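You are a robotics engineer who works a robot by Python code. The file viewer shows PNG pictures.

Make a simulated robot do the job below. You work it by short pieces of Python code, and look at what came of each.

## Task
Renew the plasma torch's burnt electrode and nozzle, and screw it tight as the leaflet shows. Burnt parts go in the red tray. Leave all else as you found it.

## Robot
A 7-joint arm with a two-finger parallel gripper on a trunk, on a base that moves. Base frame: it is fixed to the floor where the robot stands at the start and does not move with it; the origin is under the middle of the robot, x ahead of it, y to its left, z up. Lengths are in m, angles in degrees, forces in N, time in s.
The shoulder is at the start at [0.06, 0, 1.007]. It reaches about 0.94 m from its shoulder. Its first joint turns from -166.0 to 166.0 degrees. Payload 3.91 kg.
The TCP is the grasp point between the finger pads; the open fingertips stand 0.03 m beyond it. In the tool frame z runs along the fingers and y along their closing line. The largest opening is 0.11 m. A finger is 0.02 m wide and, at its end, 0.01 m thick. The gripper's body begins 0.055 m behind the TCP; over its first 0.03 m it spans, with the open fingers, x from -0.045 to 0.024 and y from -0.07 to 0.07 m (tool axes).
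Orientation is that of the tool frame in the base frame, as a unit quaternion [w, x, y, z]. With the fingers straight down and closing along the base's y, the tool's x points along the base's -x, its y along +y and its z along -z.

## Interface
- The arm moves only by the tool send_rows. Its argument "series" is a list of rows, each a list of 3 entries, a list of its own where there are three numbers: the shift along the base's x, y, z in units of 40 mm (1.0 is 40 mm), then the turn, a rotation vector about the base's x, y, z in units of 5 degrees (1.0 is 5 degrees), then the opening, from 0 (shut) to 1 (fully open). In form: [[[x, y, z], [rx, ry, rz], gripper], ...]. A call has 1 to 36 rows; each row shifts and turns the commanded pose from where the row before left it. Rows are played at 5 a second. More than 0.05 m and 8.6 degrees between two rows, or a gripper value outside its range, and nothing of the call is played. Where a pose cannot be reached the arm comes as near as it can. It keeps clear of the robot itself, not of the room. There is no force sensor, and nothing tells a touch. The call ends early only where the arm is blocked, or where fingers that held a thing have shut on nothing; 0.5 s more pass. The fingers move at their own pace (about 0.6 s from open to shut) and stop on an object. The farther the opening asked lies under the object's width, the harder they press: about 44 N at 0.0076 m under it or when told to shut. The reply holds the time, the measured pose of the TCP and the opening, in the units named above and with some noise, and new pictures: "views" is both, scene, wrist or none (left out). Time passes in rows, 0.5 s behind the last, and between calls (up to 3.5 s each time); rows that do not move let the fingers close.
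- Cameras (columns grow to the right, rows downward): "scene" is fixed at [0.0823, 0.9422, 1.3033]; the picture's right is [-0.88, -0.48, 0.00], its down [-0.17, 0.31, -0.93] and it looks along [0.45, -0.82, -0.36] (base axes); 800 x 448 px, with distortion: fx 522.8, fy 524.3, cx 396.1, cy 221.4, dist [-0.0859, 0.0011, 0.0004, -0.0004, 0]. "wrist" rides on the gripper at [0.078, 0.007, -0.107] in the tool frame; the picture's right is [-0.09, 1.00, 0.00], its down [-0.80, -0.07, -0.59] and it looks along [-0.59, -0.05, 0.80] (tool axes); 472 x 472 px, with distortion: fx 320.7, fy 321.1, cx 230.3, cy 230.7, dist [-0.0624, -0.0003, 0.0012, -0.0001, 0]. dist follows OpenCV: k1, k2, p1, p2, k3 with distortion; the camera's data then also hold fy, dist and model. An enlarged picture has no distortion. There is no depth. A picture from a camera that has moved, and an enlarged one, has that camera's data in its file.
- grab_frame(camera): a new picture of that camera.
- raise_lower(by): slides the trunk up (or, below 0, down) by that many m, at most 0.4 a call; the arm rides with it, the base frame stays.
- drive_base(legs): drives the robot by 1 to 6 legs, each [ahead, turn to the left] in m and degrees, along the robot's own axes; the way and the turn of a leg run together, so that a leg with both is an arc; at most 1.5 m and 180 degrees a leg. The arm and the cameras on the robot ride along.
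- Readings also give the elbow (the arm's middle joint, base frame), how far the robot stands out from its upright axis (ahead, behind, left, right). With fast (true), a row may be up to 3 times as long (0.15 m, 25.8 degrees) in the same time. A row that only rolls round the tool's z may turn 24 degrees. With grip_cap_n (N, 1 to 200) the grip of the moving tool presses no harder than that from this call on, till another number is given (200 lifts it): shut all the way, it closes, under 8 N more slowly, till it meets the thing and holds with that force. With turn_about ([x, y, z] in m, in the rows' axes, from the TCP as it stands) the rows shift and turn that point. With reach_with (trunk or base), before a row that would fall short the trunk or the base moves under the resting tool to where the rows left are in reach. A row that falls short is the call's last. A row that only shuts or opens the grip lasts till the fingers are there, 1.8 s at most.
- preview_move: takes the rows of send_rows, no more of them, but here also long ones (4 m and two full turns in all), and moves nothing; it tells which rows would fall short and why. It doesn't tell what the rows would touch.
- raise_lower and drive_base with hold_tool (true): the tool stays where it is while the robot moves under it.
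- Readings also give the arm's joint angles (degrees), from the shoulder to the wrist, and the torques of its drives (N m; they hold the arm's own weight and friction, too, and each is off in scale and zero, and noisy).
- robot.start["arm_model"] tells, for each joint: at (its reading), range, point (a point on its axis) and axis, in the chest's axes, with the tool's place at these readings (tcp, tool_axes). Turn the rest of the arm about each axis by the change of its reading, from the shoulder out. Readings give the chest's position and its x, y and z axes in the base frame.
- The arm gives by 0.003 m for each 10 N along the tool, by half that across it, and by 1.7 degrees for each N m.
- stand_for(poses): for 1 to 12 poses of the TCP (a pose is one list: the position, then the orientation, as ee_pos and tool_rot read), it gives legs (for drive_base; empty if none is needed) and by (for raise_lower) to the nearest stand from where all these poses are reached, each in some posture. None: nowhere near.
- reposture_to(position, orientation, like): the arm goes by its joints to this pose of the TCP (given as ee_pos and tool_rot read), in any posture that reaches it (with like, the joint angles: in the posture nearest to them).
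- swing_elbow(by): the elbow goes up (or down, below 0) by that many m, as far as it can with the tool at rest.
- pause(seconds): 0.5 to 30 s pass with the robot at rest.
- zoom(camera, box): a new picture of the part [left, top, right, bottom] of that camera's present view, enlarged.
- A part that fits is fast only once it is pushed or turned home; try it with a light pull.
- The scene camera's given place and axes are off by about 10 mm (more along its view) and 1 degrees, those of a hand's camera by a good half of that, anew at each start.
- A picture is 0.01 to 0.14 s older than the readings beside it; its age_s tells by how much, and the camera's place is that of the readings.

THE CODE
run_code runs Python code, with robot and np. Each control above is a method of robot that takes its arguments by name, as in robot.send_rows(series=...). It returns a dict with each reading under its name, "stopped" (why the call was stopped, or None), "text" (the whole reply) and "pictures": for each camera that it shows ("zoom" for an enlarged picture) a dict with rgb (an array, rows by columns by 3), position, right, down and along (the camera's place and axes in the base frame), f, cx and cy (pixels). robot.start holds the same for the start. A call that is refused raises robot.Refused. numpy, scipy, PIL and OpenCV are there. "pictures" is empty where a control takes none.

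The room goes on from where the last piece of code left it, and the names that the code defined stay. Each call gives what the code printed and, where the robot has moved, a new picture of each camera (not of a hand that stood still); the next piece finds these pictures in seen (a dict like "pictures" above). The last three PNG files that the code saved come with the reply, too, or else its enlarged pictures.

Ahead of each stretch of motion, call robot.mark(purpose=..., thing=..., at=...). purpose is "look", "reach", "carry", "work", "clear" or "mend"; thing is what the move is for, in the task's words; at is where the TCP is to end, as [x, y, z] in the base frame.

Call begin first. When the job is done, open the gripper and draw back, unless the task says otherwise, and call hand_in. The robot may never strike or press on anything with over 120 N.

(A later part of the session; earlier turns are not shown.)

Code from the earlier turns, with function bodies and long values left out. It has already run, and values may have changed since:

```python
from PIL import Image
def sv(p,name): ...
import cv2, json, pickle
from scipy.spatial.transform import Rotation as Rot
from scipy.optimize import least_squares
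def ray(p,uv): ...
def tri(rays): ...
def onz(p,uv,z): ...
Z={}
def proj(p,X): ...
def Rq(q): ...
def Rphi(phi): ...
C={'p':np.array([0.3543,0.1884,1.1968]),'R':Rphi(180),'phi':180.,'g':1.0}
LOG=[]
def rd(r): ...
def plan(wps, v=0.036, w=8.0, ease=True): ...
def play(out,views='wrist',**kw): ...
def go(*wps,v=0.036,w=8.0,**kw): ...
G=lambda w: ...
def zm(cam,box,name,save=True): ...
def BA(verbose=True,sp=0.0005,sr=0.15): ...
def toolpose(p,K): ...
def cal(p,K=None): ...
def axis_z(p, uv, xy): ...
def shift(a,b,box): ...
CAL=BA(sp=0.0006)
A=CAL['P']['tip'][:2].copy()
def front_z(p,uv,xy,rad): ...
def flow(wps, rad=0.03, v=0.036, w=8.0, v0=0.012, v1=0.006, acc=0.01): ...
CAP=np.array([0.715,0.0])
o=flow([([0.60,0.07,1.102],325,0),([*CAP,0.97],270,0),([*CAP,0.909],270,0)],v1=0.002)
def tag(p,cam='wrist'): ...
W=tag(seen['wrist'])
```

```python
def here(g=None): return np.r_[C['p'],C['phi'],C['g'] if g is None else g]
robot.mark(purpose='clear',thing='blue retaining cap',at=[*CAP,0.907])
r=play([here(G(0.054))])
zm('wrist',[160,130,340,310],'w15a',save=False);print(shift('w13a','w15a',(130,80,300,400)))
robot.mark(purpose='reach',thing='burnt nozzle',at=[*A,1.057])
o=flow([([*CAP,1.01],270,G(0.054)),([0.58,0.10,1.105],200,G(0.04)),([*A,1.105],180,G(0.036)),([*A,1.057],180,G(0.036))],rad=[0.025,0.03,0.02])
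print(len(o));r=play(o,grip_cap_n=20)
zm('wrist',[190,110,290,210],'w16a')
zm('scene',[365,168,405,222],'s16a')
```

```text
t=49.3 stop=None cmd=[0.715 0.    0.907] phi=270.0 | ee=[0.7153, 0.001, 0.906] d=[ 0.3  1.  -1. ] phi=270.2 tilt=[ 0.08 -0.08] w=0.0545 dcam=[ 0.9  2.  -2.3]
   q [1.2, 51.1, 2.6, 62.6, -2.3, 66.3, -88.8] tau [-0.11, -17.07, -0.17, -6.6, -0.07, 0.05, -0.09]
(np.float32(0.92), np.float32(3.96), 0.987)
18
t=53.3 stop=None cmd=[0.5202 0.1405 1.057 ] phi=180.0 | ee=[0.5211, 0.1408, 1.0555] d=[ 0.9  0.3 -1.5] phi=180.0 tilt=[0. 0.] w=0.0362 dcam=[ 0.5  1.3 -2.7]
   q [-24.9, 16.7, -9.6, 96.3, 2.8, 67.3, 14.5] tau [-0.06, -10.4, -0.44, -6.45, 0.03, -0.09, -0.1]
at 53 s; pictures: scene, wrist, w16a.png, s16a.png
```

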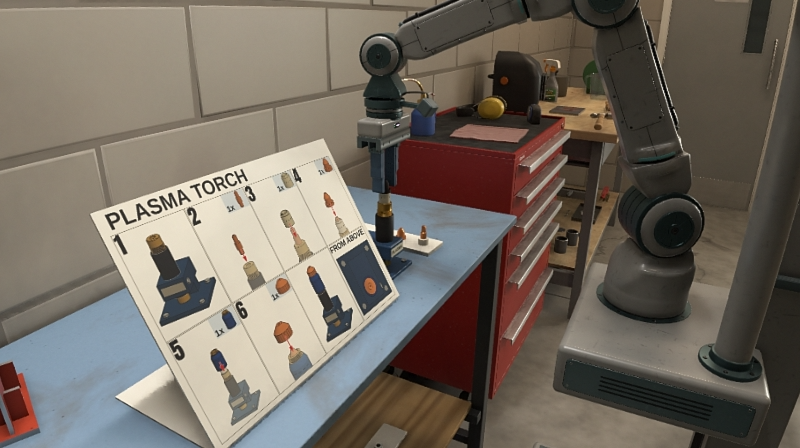

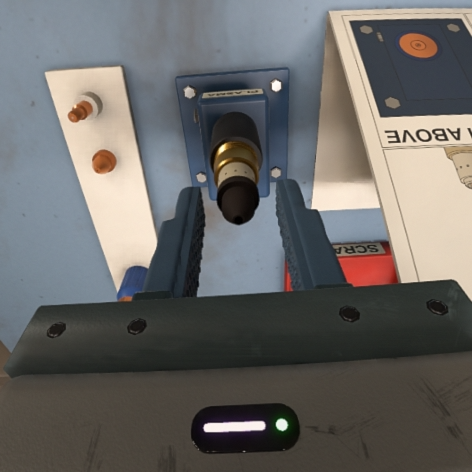

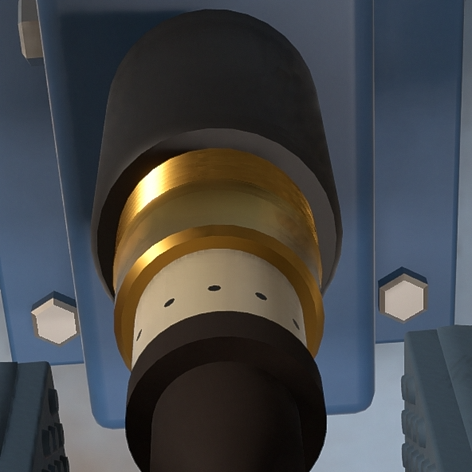

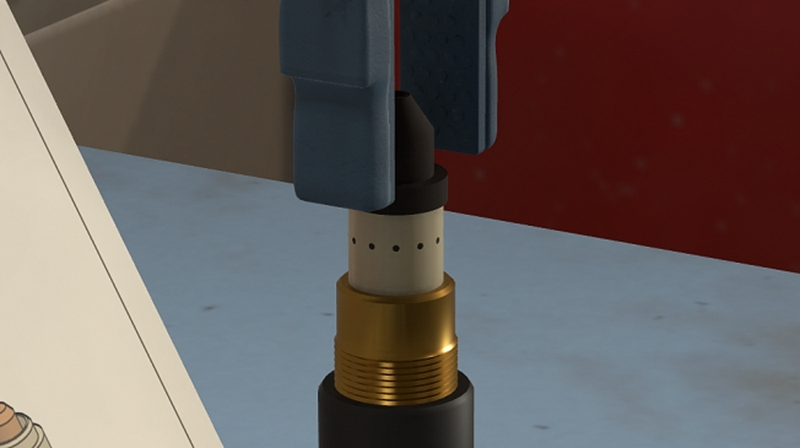

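```python
def circ(c,r,n=72,R=None):
    t=np.linspace(0,2*np.pi,n);P=np.c_[r*np.cos(t),r*np.sin(t),0*t]
    return np.array(c)+(P if R is None else R.apply(P))
def overlay(name,curves,out=None,w=None,sc=2,crop=None):
    p=Z[name];q=cal(p);im=cv2.resize(p['rgb'],None,fx=sc,fy=sc,interpolation=cv2.INTER_CUBIC)
    im=(255*(im/255.)**0.7).astype(np.uint8)
    curves=list(curves)
    if w is not None:
        T,R=toolpose(p,CAL)
        for sy in(-1,1): curves.append(T+R.apply([[a*CAL['fw'],sy*(w/2+CAL['fy']),z] for a,z in[(1,0.01),(1,.03),(-1,.03),(-1,0.01)]]))
    for cv in curves:
        uv=np.array([proj(q,X) for X in cv]);uv=(uv+0.5)*sc-0.5
        cv2.polylines(im,[np.round(uv*16).astype(np.int32)],False,(0,255,0),1,cv2.LINE_AA,4)
    if crop: im=im[crop[1]*sc:crop[3]*sc,crop[0]*sc:crop[2]*sc]
    Image.fromarray(im).save(out or 'ov_'+name+'.png')
stack=[circ([*A,z],r_) for z,r_ in[(1.0254,.0111),(1.0003,.0103),(0.9994,.0129),(0.9743,.0172)]]
overlay('w16a',stack,w=.036);overlay('s16a',stack,w=.036,crop=(200,0,600,448))
```

```text
at 53 s; pictures: ov_w16a.png, ov_s16a.png
```

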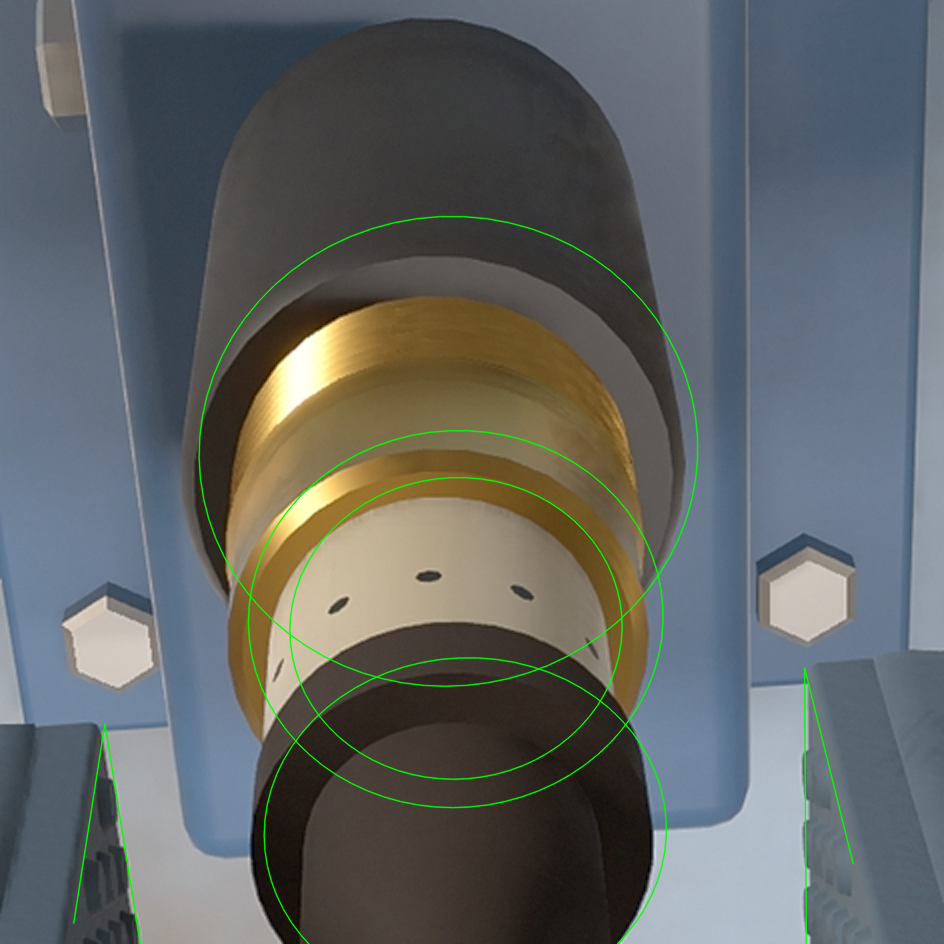

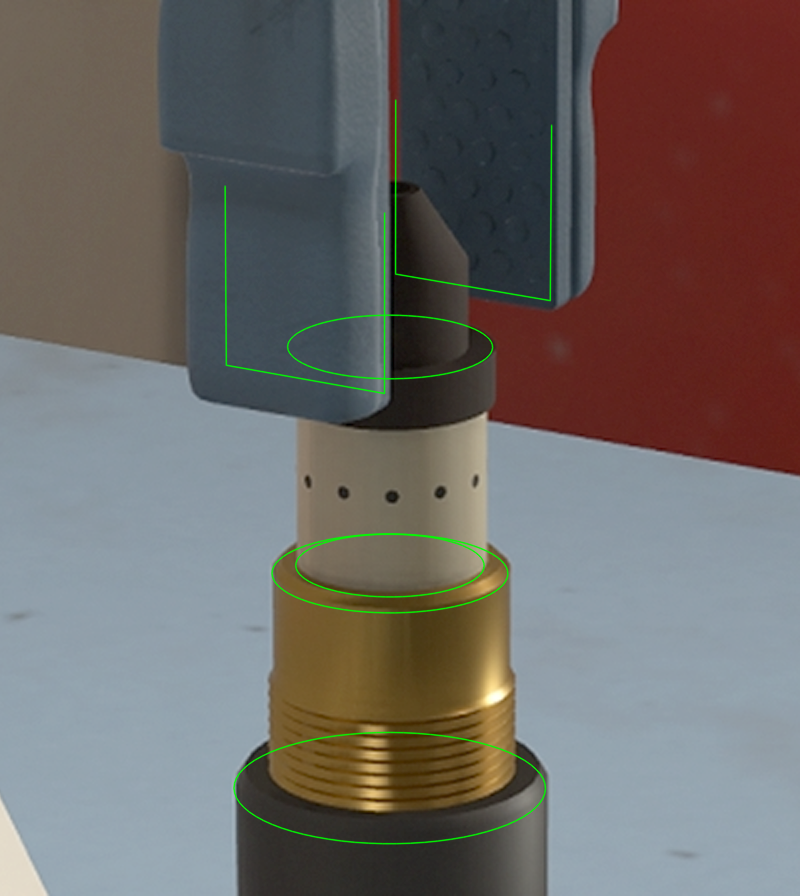

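```python
B=A+[0.0,-0.0007]
r=go(([*B,1.0577],180,G(0.026)),(None,None,0))
zm('wrist',[190,130,290,230],'w17a')
robot.mark(purpose='carry',thing='burnt nozzle, to the red tray',at=[0.745,0.225,0.905])
r=go(([*B,1.066],180,0),([*B,1.095],180,0),v=[0.005,0.015])
zm('scene',[365,168,405,222],'s18a')
zm('wrist',[190,110,290,210],'w18a')
```

```text
t=54.9 stop=None cmd=[0.5202 0.1398 1.0577] phi=180.0 | ee=[0.5201, 0.1415, 1.0566] d=[-0.1  1.7 -1.1] phi=180.0 tilt=[0. 0.] w=0.0159 dcam=[ 0.1  1.1 -1.6]
   q [-24.8, 16.6, -9.6, 96.2, 2.8, 67.4, 14.4] tau [-0.03, -10.42, -0.6, -6.0, 0.01, -0.04, -0.1]
t=56.2 stop=None cmd=[0.5202 0.1398 1.095 ] phi=180.0 | ee=[0.5198, 0.1417, 1.0954] d=[-0.4  1.9  0.4] phi=180.0 tilt=[0.11 0.  ] w=0.0159 dcam=[ 0.6  2.4 -0.2]
   q [-24.8, 15.1, -9.5, 91.8, 2.4, 73.2, 14.8] tau [0.06, -10.33, -0.75, -6.4, -0.03, -0.04, -0.14]
at 56 s; pictures: scene, wrist, w17a.png, s18a.png, w18a.png
```

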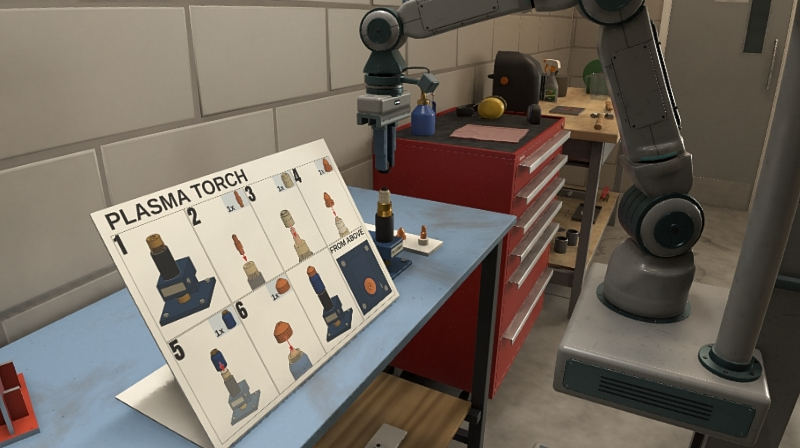

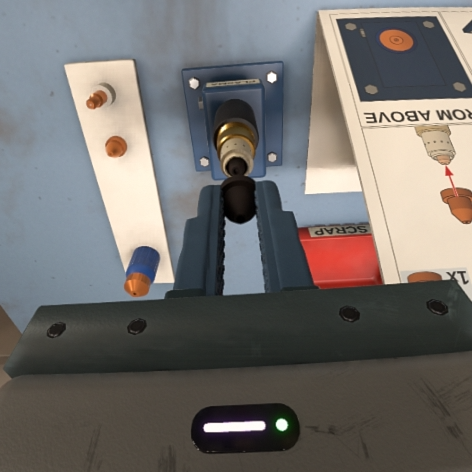

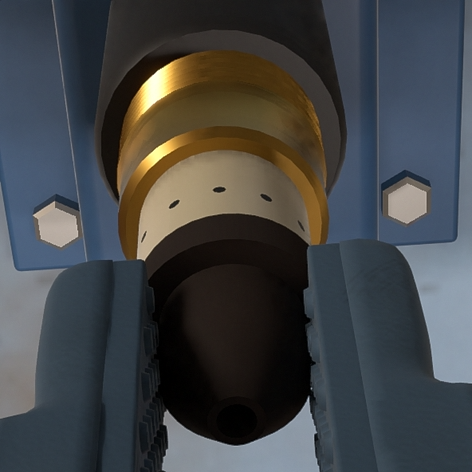

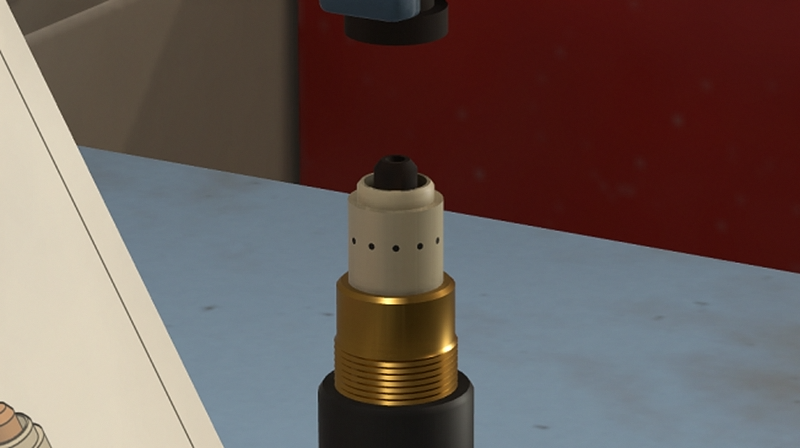

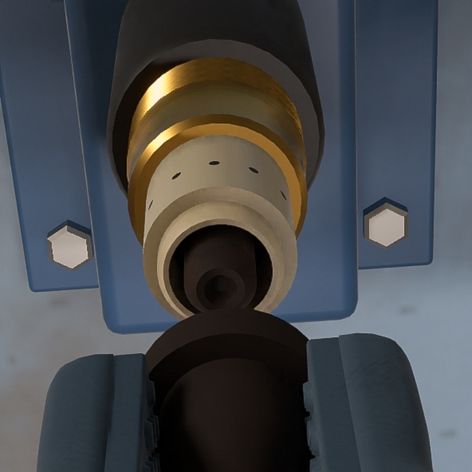

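```python
AM=robot.start['arm_model']
def fk(q,chest=np.array([0,0,1.007])):
    R=Rot.identity();T=np.zeros(3);pts=[];axs=[]
    for i in range(7):
        p=R.apply(AM['point'][i])+T;a=R.apply(AM['axis'][i]);pts.append(p+chest);axs.append(a)
        d=Rot.from_rotvec(a*np.radians(q[i]-AM['at'][i]));R=d*R;T=d.apply(T-p)+p
    return np.array(pts),np.array(axs),R.apply(AM['tcp'])+T+chest,R*Rot.from_matrix(np.array(AM['tool_axes']).T)
def ik(p,phi,q3):
    f=lambda q:np.r_[(fk(q)[2]-p)*100,(fk(q)[3]*Rphi(phi).inv()).as_rotvec()*20,(q[2]-q3)*.1]
    return least_squares(f,[-20,40,q3,70,0,70,0]).x
edge=np.array([[0.59,y,1.123] for y in np.linspace(.218,.6,60)])
for q3 in(-15,-10,0,10):
    q=ik(np.array([0.755,0.232,0.908]),195,q3);P=fk(q)[0]
    seg=np.linspace(P[4],P[5],40);print(q3,np.round(q),np.round(P[3],3),np.linalg.norm(seg[:,None]-edge[None],axis=2).min())
W=tag(seen['wrist']);p=zm('wrist',[280,200,400,320],'w18b')
p=Z['s18a']
for nm,uv in [('e tip',(396,159)),('neck top L',(357,184)),('R',(435,184)),('shoulder L',(348,200)),('R',(444,200))]: print(nm,axis_z(p,uv,A))
```

```text
-15 [-20.  76. -15.  12.  15.  91.   2.] [0.418 0.12  1.062] 0.038650714579625524
-10 [-19.  76. -10.  12.  10.  91.   2.] [0.418 0.12  1.062] 0.03976862369549832
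0 [-18.  76.   0.  12.  -0.  91.   3.] [0.418 0.12  1.062] 0.04223736057361915
10 [-17.  76.  10.  12. -10.  91.   5.] [0.418 0.12  1.062] 0.0449177429289755
e tip (1.0285, 0.31)
neck top L (1.0229, -8.14)
R (1.0229, 8.77)
shoulder L (1.0192, -10.11)
R (1.0193, 10.74)
at 56 s; pictures: w18b.png
```

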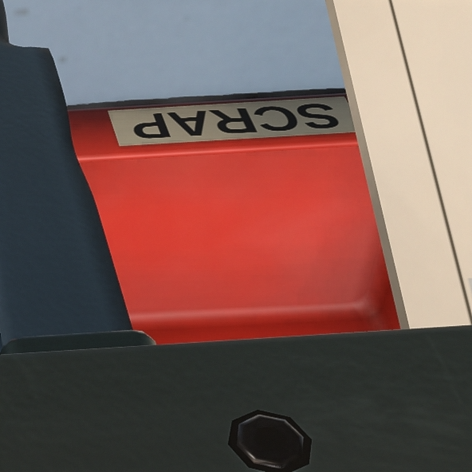

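```python
a,b=cal(Z['w1d']),cal(Z['w18b'])
print(tri([ray(a,(181,189)),ray(b,(119,146))]),tri([ray(a,(157,166)),ray(b,(108,111))]))
def onx(p,uv,x):
    o,d=ray(p,uv);return o+d*(x-o[0])/d[0]
x=tri([ray(a,(181,189)),ray(b,(119,146))])[0][0]
print('rim',onx(b,(120,157),x),'foot',onx(b,(110,106),x),'far wall foot',onz(b,(370,305),0.867))
def Rfull(phi,lean): return Rot.from_euler('x',lean,degrees=True)*Rphi(phi)
def ik2(p,R,q3):
    f=lambda q:np.r_[(fk(q)[2]-p)*100,(fk(q)[3]*R.inv()).as_rotvec()*20,(q[2]-q3)*.1]
    return least_squares(f,[-20,40,q3,70,0,70,0]).x
for lean in (20,25,30):
  for q3 in(-20,0,20):
    R=Rfull(180,lean);tip=np.array([0.735,0.24,0.88]);q=ik2(tip-R.apply([0,0,.03]),R,q3);P=fk(q)[0]
    seg=np.linspace(P[4],P[5],40);print(lean,q3,np.round(q),np.round(P[3],3),np.round(P[5],3),np.linalg.norm(seg[:,None]-edge[None],axis=2).min().round(3),np.linalg.norm(seg-[*A,1.03],axis=1).min().round(3))
print(LOG[13]['r']['elbow'],fk(LOG[13]['r']['joint angles'])[0])
```

```text
(array([0.69190867, 0.22400556, 0.87969138]), [np.float64(0.0007103741540141585), np.float64(0.0007103741540139713)]) (array([0.68795835, 0.22315143, 0.86463221]), [np.float64(0.0008883348027079851), np.float64(0.0008883348027080175)])
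rim [0.69190867 0.22264204 0.88662124] foot [0.69190867 0.22503379 0.85775993] far wall foot [0.78905942 0.32800957 0.867     ]
20 -20 [-21.  61. -20.  47.  39.  73.   0.] [0.391 0.112 1.16 ] [0.735 0.16  1.101] 0.075 0.126
20 0 [-13.  60.   0.  47.  21.  70.   7.] [0.398 0.08  1.165] [0.735 0.16  1.101] 0.092 0.133
20 20 [-6. 61. 20. 47.  2. 68. 14.] [0.407 0.048 1.16 ] [0.735 0.16  1.101] 0.106 0.137
25 -20 [-20.  60. -20.  49.  44.  73.  -4.] [0.392 0.105 1.164] [0.735 0.141 1.093] 0.088 0.125
25 0 [-12.  59.  -0.  49.  26.  68.   2.] [0.399 0.07  1.169] [0.735 0.141 1.093] 0.106 0.134
25 20 [-4. 60. 20. 49.  8. 66. 10.] [0.406 0.036 1.164] [0.735 0.141 1.093] 0.122 0.141
30 -20 [-19.  60. -20.  52.  50.  72.  -8.] [0.393 0.098 1.165] [0.735 0.122 1.083] 0.101 0.124
30 0 [-10.  59.  -0.  52.  32.  67.  -2.] [0.399 0.061 1.171] [0.735 0.122 1.083] 0.12 0.135
30 20 [-2. 60. 20. 52. 13. 64.  6.] [0.407 0.025 1.165] [0.735 0.122 1.083] 0.137 0.144
[0.3804, -0.0047, 1.2167] [[ 6.00000000e-02 -1.00000000e-04  8.47100000e-01]
 [ 6.00101837e-02 -1.03659337e-04  1.00710000e+00]
 [ 1.48663979e-01 -2.00763756e-03  1.07864285e+00]
 [ 3.79355586e-01 -5.14266696e-03  1.21634461e+00]
 [ 4.97138898e-01 -3.87254253e-03  1.20647504e+00]
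 [ 7.15431466e-01  1.11586415e-03  1.11164462e+00]
 [ 7.15359043e-01  1.00771209e-03  1.04164474e+00]]
at 56 s; pictures: none, as the robot has not moved
```

```python
C['lean']=0.
def here(g=None): return np.r_[C['p'],C['phi'],C['g'] if g is None else g,C['lean']]
def wpts(wps):
    pts=[here()]
    for wp in wps:
        p,phi,g=wp[:3];l=pts[-1];pts.append(np.r_[l[:3] if p is None else p,l[3] if phi is None else phi,l[4] if g is None else g,wp[3] if len(wp)>3 else l[5]])
    return pts
def plan(wps,v=0.036,w=8.0):
    pts=wpts(wps);out=[]
    for i,(a,b) in enumerate(zip(pts[:-1],pts[1:])):
        vi=v[i] if hasattr(v,'__len__') else v
        n=max(1,int(np.ceil(max(np.linalg.norm(b[:3]-a[:3])/vi,np.hypot(b[3]-a[3],b[5]-a[5])/w)-1e-6)))
        out+=[a+(b-a)*(k+1)/n for k in range(n)]
    return out
def flow(wps,rad=0.03,v=0.036,w=8.0,v0=0.012,v1=0.006,acc=0.010):
    pts=wpts(wps);D=[pts[0]]
    for i in range(1,len(pts)-1):
        a,b,c=pts[i-1:i+2];la=np.linalg.norm(b[:3]-a[:3]);lc=np.linalg.norm(c[:3]-b[:3])
        ri=rad[i-1] if hasattr(rad,'__len__') else rad
        s=b+(a-b)*min(ri/la,.5);e=b+(c-b)*min(ri/lc,.5)
        l=D[-1];D+=[l+(s-l)*t for t in np.linspace(0,1,60)[1:]]
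        D+=[(1-t)**2*s+2*t*(1-t)*b+t*t*e for t in np.linspace(0,1,40)[1:]]
    l=D[-1];D+=[l+(pts[-1]-l)*t for t in np.linspace(0,1,80)[1:]]
    D=np.array(D);ds=np.linalg.norm(np.diff(D[:,:3],axis=0),axis=1);s=np.cumsum(ds)-ds/2;L=ds.sum()
    vv=np.minimum(v,np.minimum(np.sqrt(v0**2+2*acc*s),np.sqrt(v1**2+2*acc*0.6*(L-s))))
    t=np.r_[0,np.cumsum(np.maximum(ds/vv,np.hypot(np.diff(D[:,3]),np.diff(D[:,5]))/w)+1e-9)];n=int(np.ceil(t[-1]))
    return [np.array([np.interp(tt,t,D[:,k]) for k in range(6)]) for tt in np.linspace(0,t[-1],n+1)[1:]]
def play(out,views='wrist',**kw):
    r=None
    for i in range(0,len(out),36):
        l=here();rows=[]
        for o in out[i:i+36]:
            rv=np.degrees((Rfull(o[3],o[5])*Rfull(l[3],l[5]).inv()).as_rotvec())/5
            rows.append([[float(x) for x in (o[:3]-l[:3])/0.04],[float(round(x,7)) for x in rv],float(np.clip(o[4],0,1))]);l=o
        r=robot.send_rows(series=rows,views=views,**kw)
        C.update(p=l[:3].copy(),phi=float(l[3]),g=float(l[4]),lean=float(l[5]),R=Rfull(l[3],l[5]))
        rd(r)
        if r['stopped']: print(r['text']);raise RuntimeError('stopped')
    return r
def toolpose(p,K):
    d=K['fr'].get(p['log'],np.zeros(6));R=LOG[p['log']]['R'] if p['log']>=0 else Rphi(180)
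    return p['cmd']+d[:3],Rot.from_rotvec(d[3:])*R
robot.mark(purpose='carry',thing='burnt nozzle, to the red tray',at=[0.735,0.232,0.909])
o=flow([([0.66,0.13,1.095],180,0,14),([0.735,0.185,1.0],180,0,25),([0.735,0.232,0.909],180,0,25)],rad=0.05)
print(len(o));r=play(o)
```

```text
14
t=59.5 stop=None cmd=[0.735 0.232 0.909] phi=180.0 | ee=[0.7345, 0.2335, 0.9075] d=[-0.5  1.5 -1.5] phi=180.1 tilt=[ 0.09 24.38] w=0.0159 dcam=[ 0.1  1.6 -1.2]
   q [-13.0, 59.4, -2.0, 48.8, 28.3, 68.6, 2.2] tau [0.15, -18.85, -0.13, -6.41, 0.49, -0.06, -0.12]
at 60 s; pictures: scene, wrist
```

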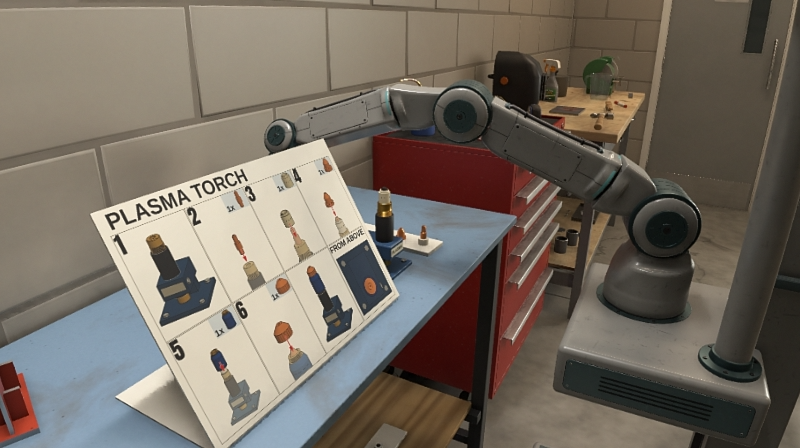

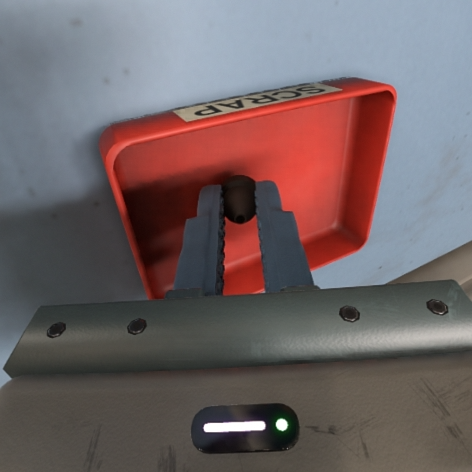

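```python
robot.mark(purpose='clear',thing='burnt nozzle',at=[0.735,0.232,0.909])
r=play([here(G(0.03))]);sv(r['pictures']['wrist'],'rel.png')
robot.mark(purpose='reach',thing='swirl ring',at=[*B,1.0375])
o=flow([([0.735,0.185,1.0],180,G(0.032),25),([0.66,0.13,1.095],180,G(0.036),12),([*B,1.095],180,G(0.036),0),([*B,1.0375],180,G(0.036),0)],rad=[0.05,0.05,0.025])
print(len(o));r=play(o)
zm('wrist',[190,130,290,230],'w21a',0)
zm('scene',[365,168,405,222],'s21a',0)
stack=[circ([*A,z],r_) for z,r_ in[(1.0192,.0104),(1.0003,.0103),(0.9994,.0129)]]
overlay('w21a',stack,w=.036);overlay('s21a',stack,w=.036,crop=(200,0,600,448))
```

```text
t=60.1 stop=None cmd=[0.735 0.232 0.909] phi=180.0 | ee=[0.7346, 0.2336, 0.9074] d=[-0.4  1.6 -1.6] phi=180.1 tilt=[ 0.09 24.38] w=0.0309 dcam=[ 0.2  1.8 -1.3]
   q [-13.1, 59.5, -2.0, 48.8, 28.3, 68.6, 2.2] tau [0.12, -18.22, -0.08, -6.67, 0.49, -0.01, -0.11]
15
t=63.6 stop=None cmd=[0.5202 0.1398 1.0375] phi=180.0 | ee=[0.5205, 0.1401, 1.037] d=[ 0.3  0.3 -0.5] phi=179.9 tilt=[ 0.11 -0.  ] w=0.0367 dcam=[ 0.3  1.6 -1. ]
   q [-26.2, 17.6, -11.5, 98.2, 3.8, 64.5, 13.8] tau [0.0, -10.64, -0.78, -6.43, 0.0, 0.07, -0.13]
at 64 s; pictures: scene, wrist, rel.png, ov_w21a.png, ov_s21a.png
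```

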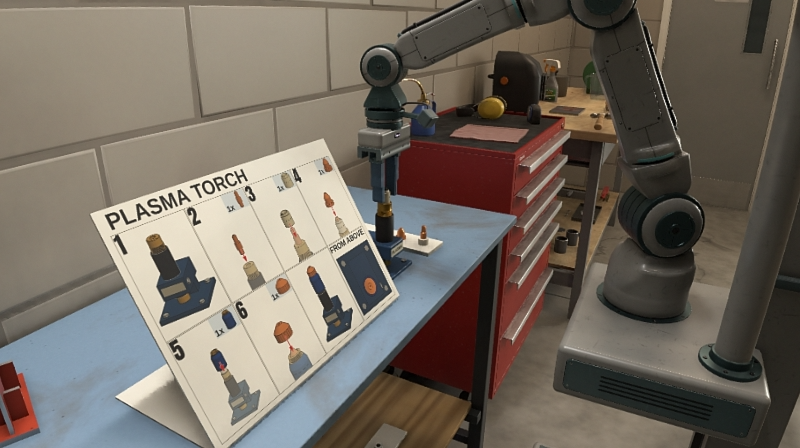

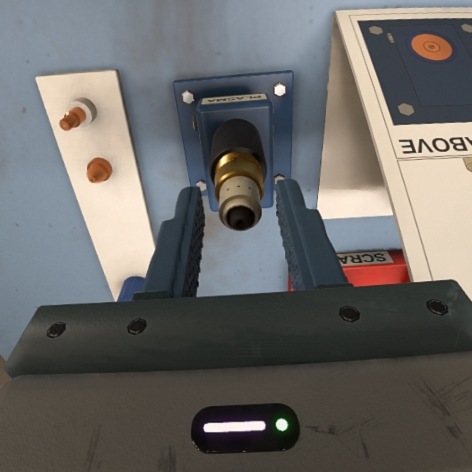

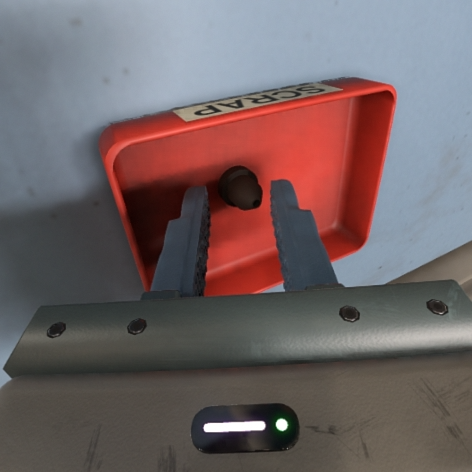

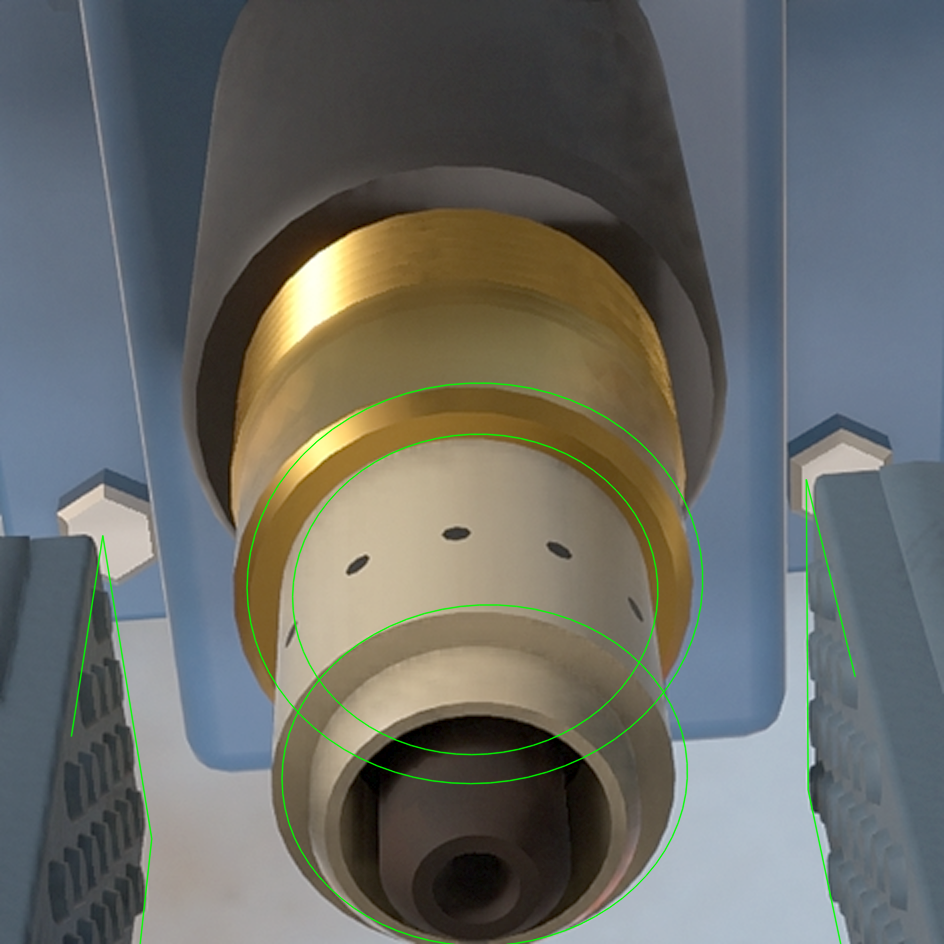

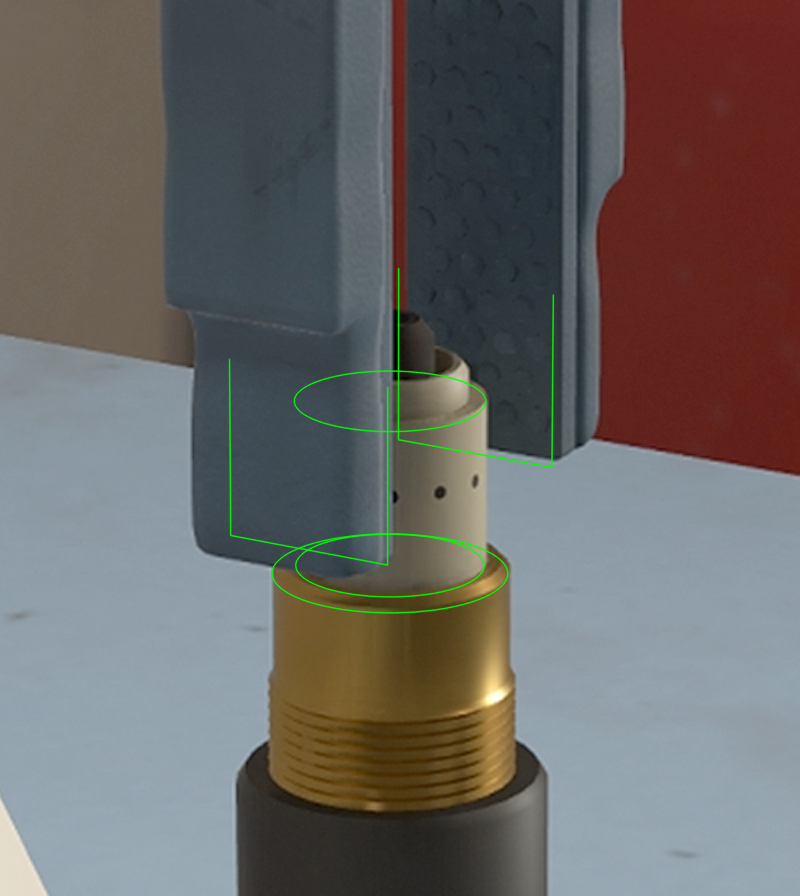

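```python
r=play([here(0)])
zm('wrist',[190,130,290,230],'w22a')
zm('scene',[365,168,405,222],'s22a',0)
RING=np.array([0.625,0.005])
robot.mark(purpose='carry',thing='swirl ring, to the white plate',at=[*RING,0.908])
r=go(([*B,1.046],180,0),([*B,1.08],180,0),v=[0.005,0.012])
zm('scene',[365,168,405,222],'s23a')
zm('wrist',[190,110,290,210],'w23a')
```

```text
t=64.8 stop=None cmd=[0.5202 0.1398 1.0375] phi=180.0 | ee=[0.52, 0.1407, 1.038] d=[-0.2  0.9  0.5] phi=179.9 tilt=[ 0.11 -0.  ] w=0.0203 dcam=[ 1.6  1.1 -1.8]
   q [-26.2, 17.7, -11.5, 98.1, 3.8, 64.6, 13.8] tau [-0.33, -10.57, -0.52, -5.99, -0.05, -0.03, -0.08]
t=66.2 stop=None cmd=[0.5202 0.1398 1.08  ] phi=180.0 | ee=[0.5202, 0.1395, 1.0795] d=[-0.  -0.3 -0.5] phi=179.9 tilt=[ 0.11 -0.  ] w=0.0202 dcam=[ 0.9  0.7 -2.1]
   q [-26.2, 15.7, -11.4, 93.6, 3.2, 70.9, 14.4] tau [0.3, -9.89, -0.7, -6.56, 0.0, 0.04, -0.16]
at 66 s; pictures: scene, wrist, w22a.png, s23a.png, w23a.png
```

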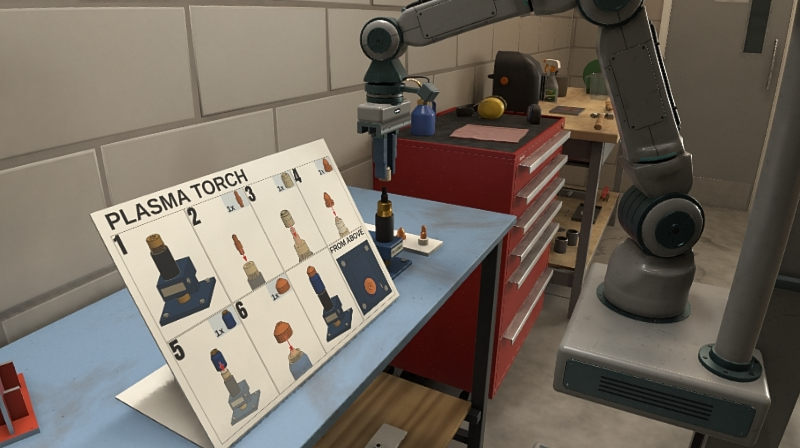

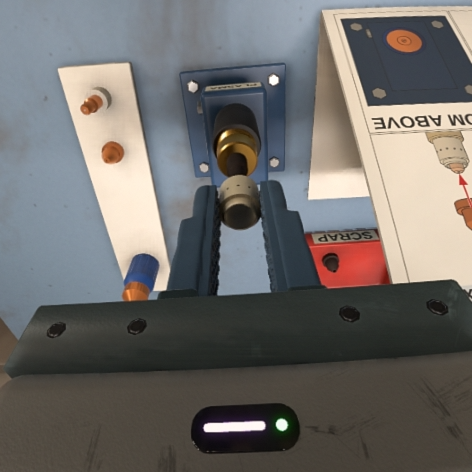

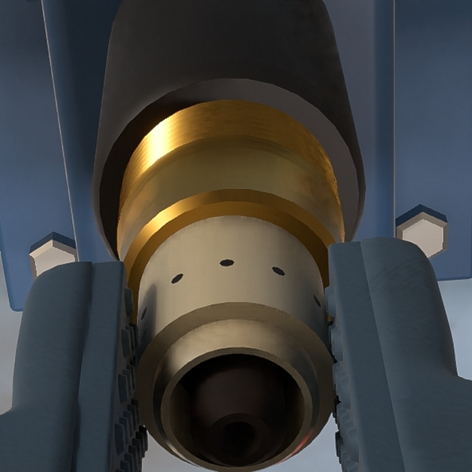

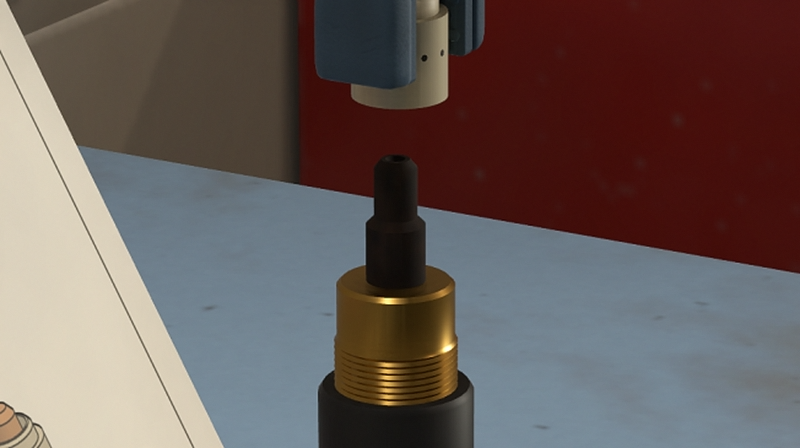

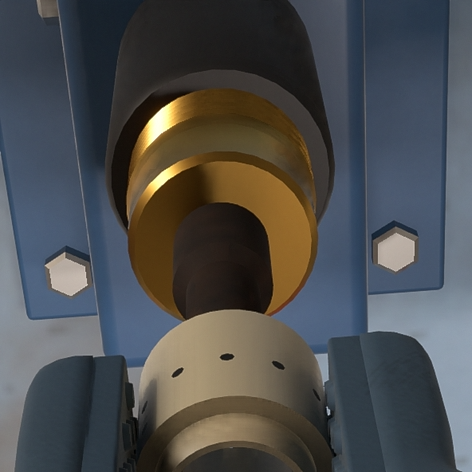

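```python
print(axis_z(Z['s23a'],(448,97),A))
p=Z['s23a']
for nm,uv in [('e up L',(374,168)),('R',(418,168)),('sh',(417,214)),('body top L',(366,224)),('R',(426,224)),('bot L',(366,280)),('R',(426,280))]: print(nm,axis_z(p,uv,A))
for x in(0.61,0.625,0.64,0.655): print(x,proj(cal(Z['s13a']),[x,0.004,0.875]))
RING=np.array([0.64,0.004])
robot.mark(purpose='carry',thing='swirl ring, to the white plate',at=[*RING,0.9075])
o=flow([([0.575,0.06,1.08],180,0),([*RING,0.98],180,0),([*RING,0.9075],180,0)],rad=0.04,v1=0.002)
print(len(o));r=play(o)
zm('wrist',[190,130,290,230],'w24a')
zm('scene',[350,205,400,245],'s24a')
```

```text
(1.0426, 11.48)
e up L (1.0265, -4.46)
R (1.0265, 5.07)
sh (1.016, 4.88)
body top L (1.0137, -6.21)
R (1.0137, 6.85)
bot L (1.0008, -6.23)
R (1.0008, 6.89)
0.61 [496.50304872 352.55646928]
0.625 [455.7739205  343.71604126]
0.64 [415.50172392 334.97479215]
0.655 [375.67881253 326.33106229]
12
t=68.9 stop=None cmd=[0.64   0.004  0.9075] phi=180.0 | ee=[0.6399, 0.0036, 0.9078] d=[-0.1 -0.4  0.3] phi=179.9 tilt=[ 0.11 -0.  ] w=0.0202 dcam=[ 0.7 -0.3 -0.9]
   q [-9.4, 39.9, -13.7, 84.9, 10.5, 56.4, -6.9] tau [0.35, -14.53, -1.24, -5.4, 0.09, -0.02, -0.17]
at 69 s; pictures: scene, wrist, w24a.png, s24a.png
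```

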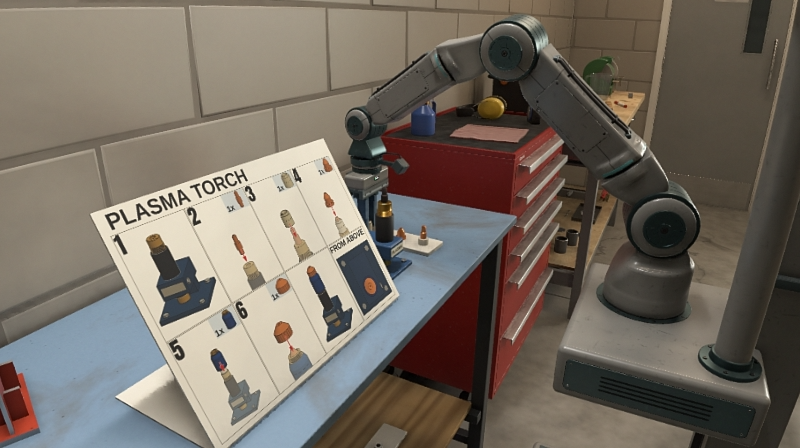

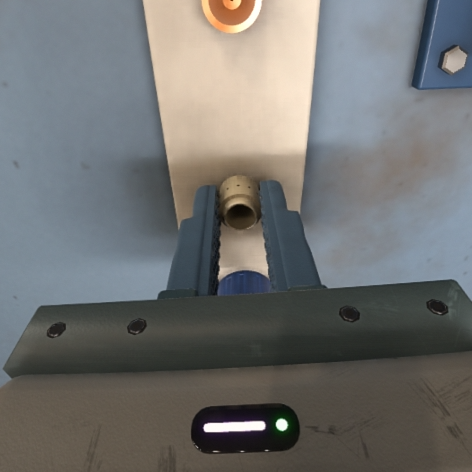

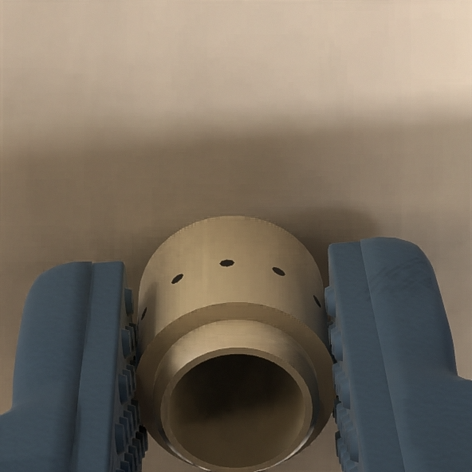

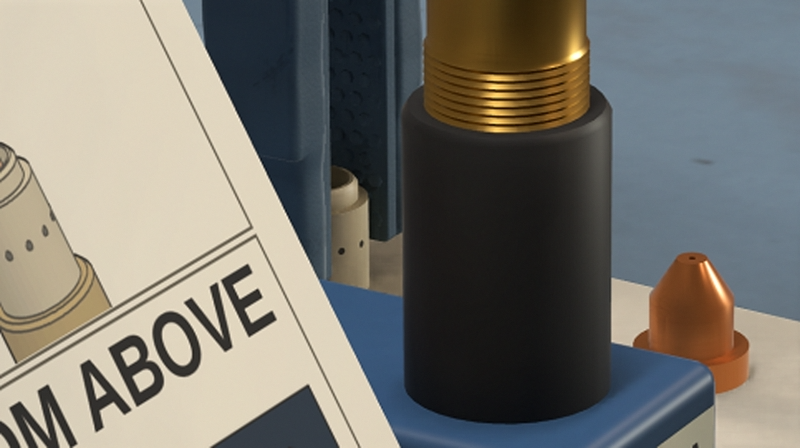

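```python
robot.mark(purpose='clear',thing='swirl ring',at=[*RING,0.9075])
r=play([here(G(0.034))]);zm('wrist',[190,130,290,230],'w25a');print(shift('w24a','w25a',(160,230,310,460)))
robot.mark(purpose='reach',thing='burnt electrode',at=[*B,1.0345])
o=flow([([*RING,0.99],180,G(0.034)),([0.575,0.07,1.085],180,G(0.03)),([*B,1.085],180,G(0.028)),([*B,1.0345],180,G(0.028))],rad=[0.04,0.04,0.02])
print(len(o));r=play(o)
zm('wrist',[190,130,290,230],'w26a',0)
zm('scene',[365,168,405,222],'s26a',0)
stack=[circ([*A,z],r_) for z,r_ in[(1.0137,.0065),(1.0265,.0047),(0.9994,.0129)]]
overlay('w26a',stack,w=.028);overlay('s26a',stack,w=.028,crop=(200,0,600,448))
```

```text
t=69.5 stop=None cmd=[0.64   0.004  0.9075] phi=180.0 | ee=[0.6405, 0.0034, 0.9049] d=[ 0.5 -0.6 -2.6] phi=179.9 tilt=[ 0.11 -0.  ] w=0.0343 dcam=[ 1.1 -0.2 -2.4]
   q [-9.3, 40.0, -13.7, 85.0, 10.5, 56.2, -6.9] tau [0.11, -14.74, -1.52, -6.03, -0.03, 0.0, -0.13]
(np.float32(-0.66), np.float32(6.86), 0.969)
13
t=72.6 stop=None cmd=[0.5202 0.1398 1.0345] phi=180.0 | ee=[0.5215, 0.1392, 1.0341] d=[ 1.3 -0.6 -0.4] phi=179.8 tilt=[-0.   -0.23] w=0.0282 dcam=[ 0.5 -0.6 -1.2]
   q [-25.9, 17.9, -11.1, 98.2, 3.5, 64.4, 14.1] tau [-0.12, -10.39, -0.68, -6.01, 0.05, -0.08, -0.09]
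at 73 s; pictures: scene, wrist, w25a.png, ov_w26a.png, ov_s26a.png
```

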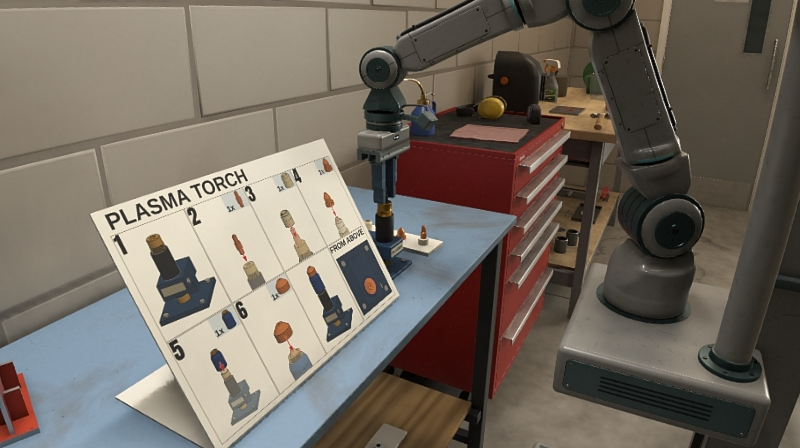

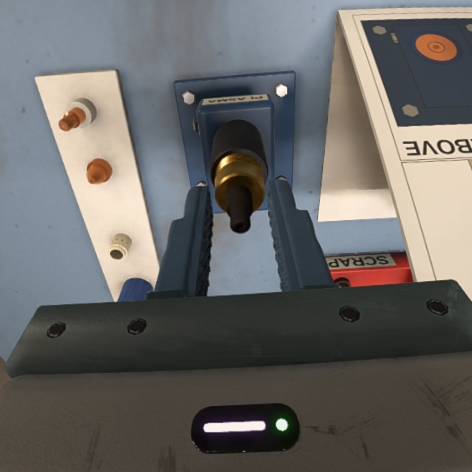

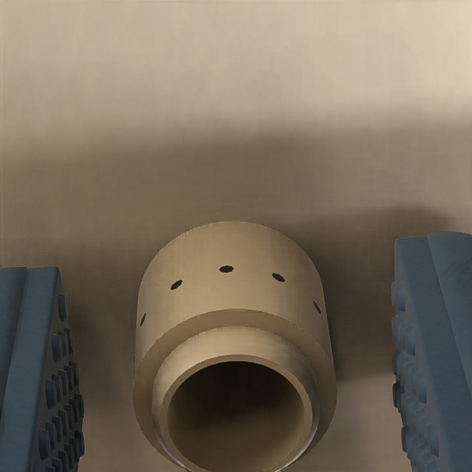

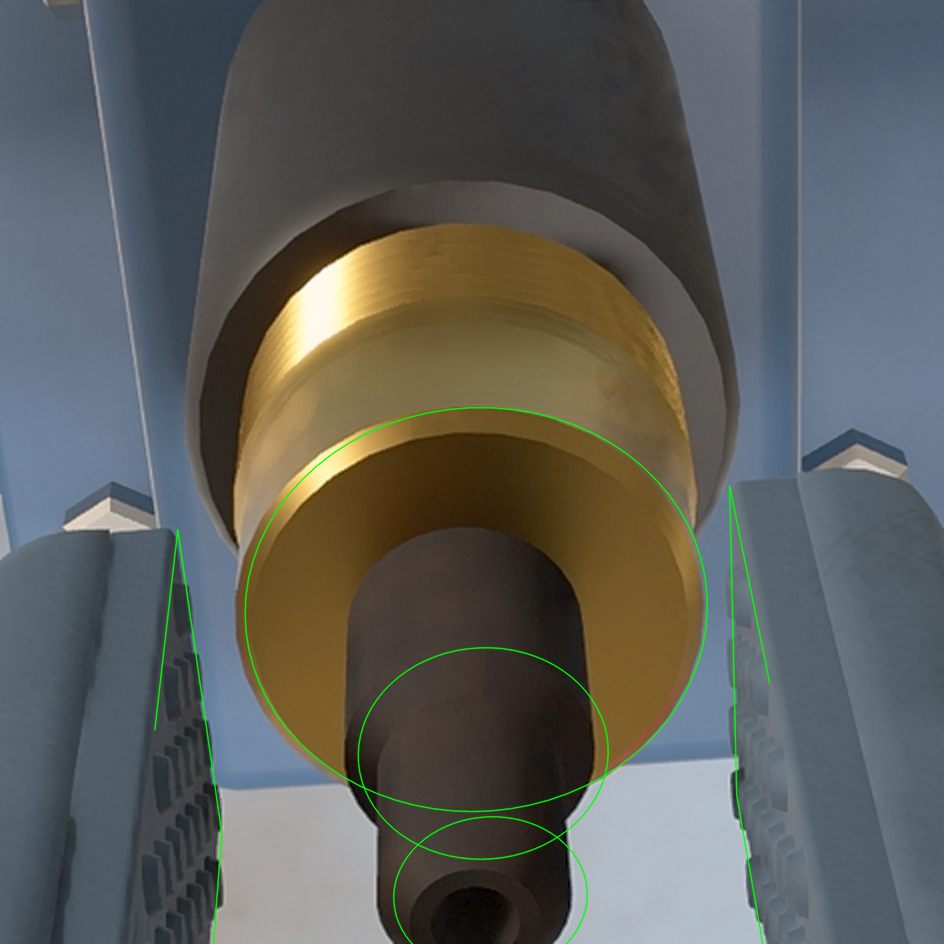

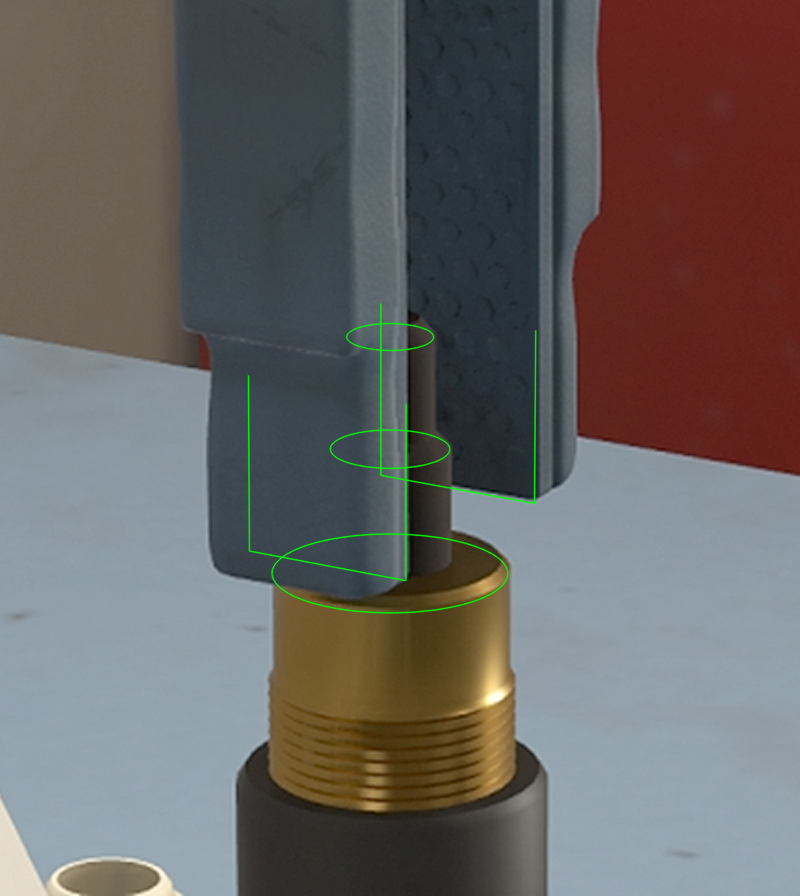

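```python
r=play([here(0)])
zm('wrist',[190,130,290,230],'w27a')
zm('scene',[365,168,405,222],'s27a',0)
robot.mark(purpose='carry',thing='burnt electrode, to the red tray',at=[0.735,0.262,0.915])
r=go(([*B,1.040],180,0),v=0.002)
zm('scene',[365,168,405,222],'s28a')
```

```text
t=74.1 stop=None cmd=[0.5202 0.1398 1.0345] phi=180.0 | ee=[0.5201, 0.14, 1.0344] d=[-0.1  0.2 -0.1] phi=179.8 tilt=[ 0.23 -0.23] w=0.0121 dcam=[ 1.2  1.7 -1.3]
   q [-26.0, 17.6, -11.0, 98.6, 3.5, 64.0, 14.1] tau [0.01, -10.24, -0.61, -6.09, 0.08, 0.03, -0.13]
t=74.9 stop=None cmd=[0.5202 0.1398 1.04  ] phi=180.0 | ee=[0.5208, 0.1394, 1.0375] d=[ 0.6 -0.4 -2.5] phi=179.8 tilt=[ 0.23 -0.12] w=0.0121 dcam=[ 1.4  0.6 -4.2]
   q [-25.9, 17.4, -11.0, 98.1, 3.5, 64.6, 14.1] tau [0.56, -10.47, -1.0, -6.72, -0.07, -0.05, -0.16]
at 75 s; pictures: scene, wrist, w27a.png, s28a.png
```

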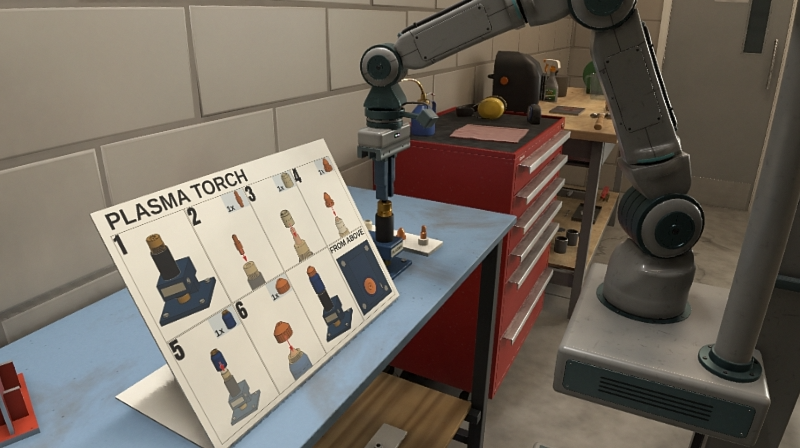

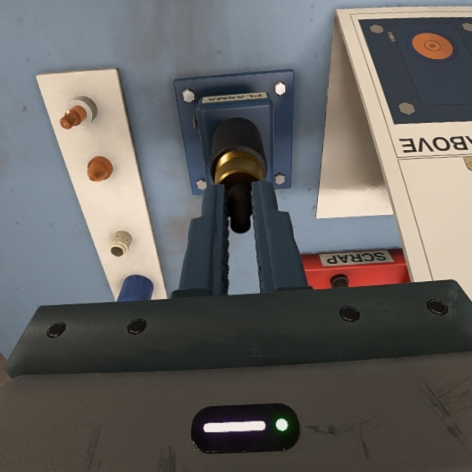

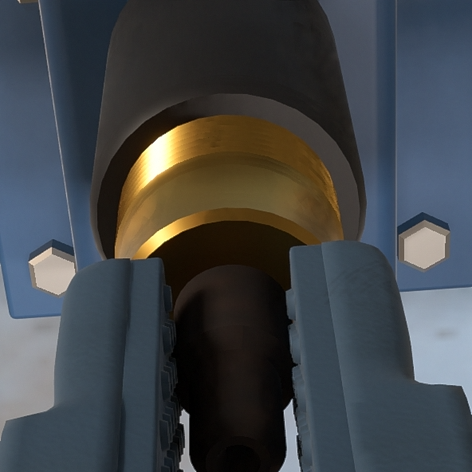

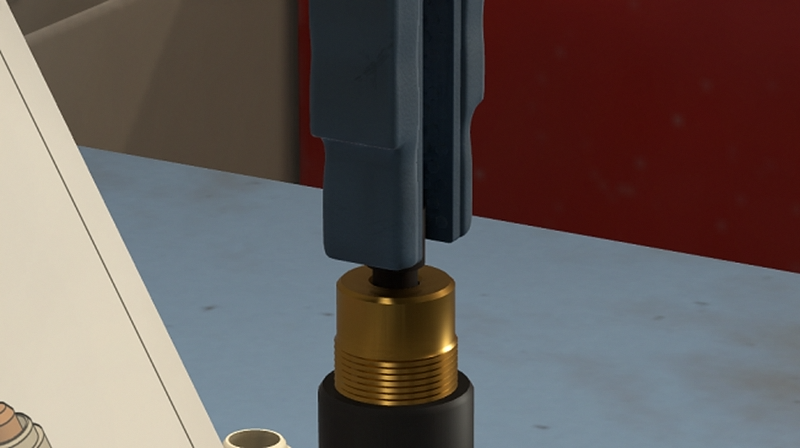

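```python
r=go(([*B,1.066],180,0),v=0.007)
zm('scene',[365,168,405,222],'s29a')
zm('wrist',[190,110,290,210],'w29a')
```

```text
t=76.1 stop=None cmd=[0.5202 0.1398 1.066 ] phi=180.0 | ee=[0.5206, 0.1404, 1.0642] d=[ 0.4  0.6 -1.8] phi=179.8 tilt=[ 0.23 -0.12] w=0.0121 dcam=[ 1.2  0.5 -2.4]
   q [-25.9, 16.3, -11.0, 95.3, 3.1, 68.5, 14.4] tau [-0.01, -9.93, -0.6, -6.29, -0.03, -0.05, -0.13]
at 76 s; pictures: scene, wrist, s29a.png, w29a.png
```

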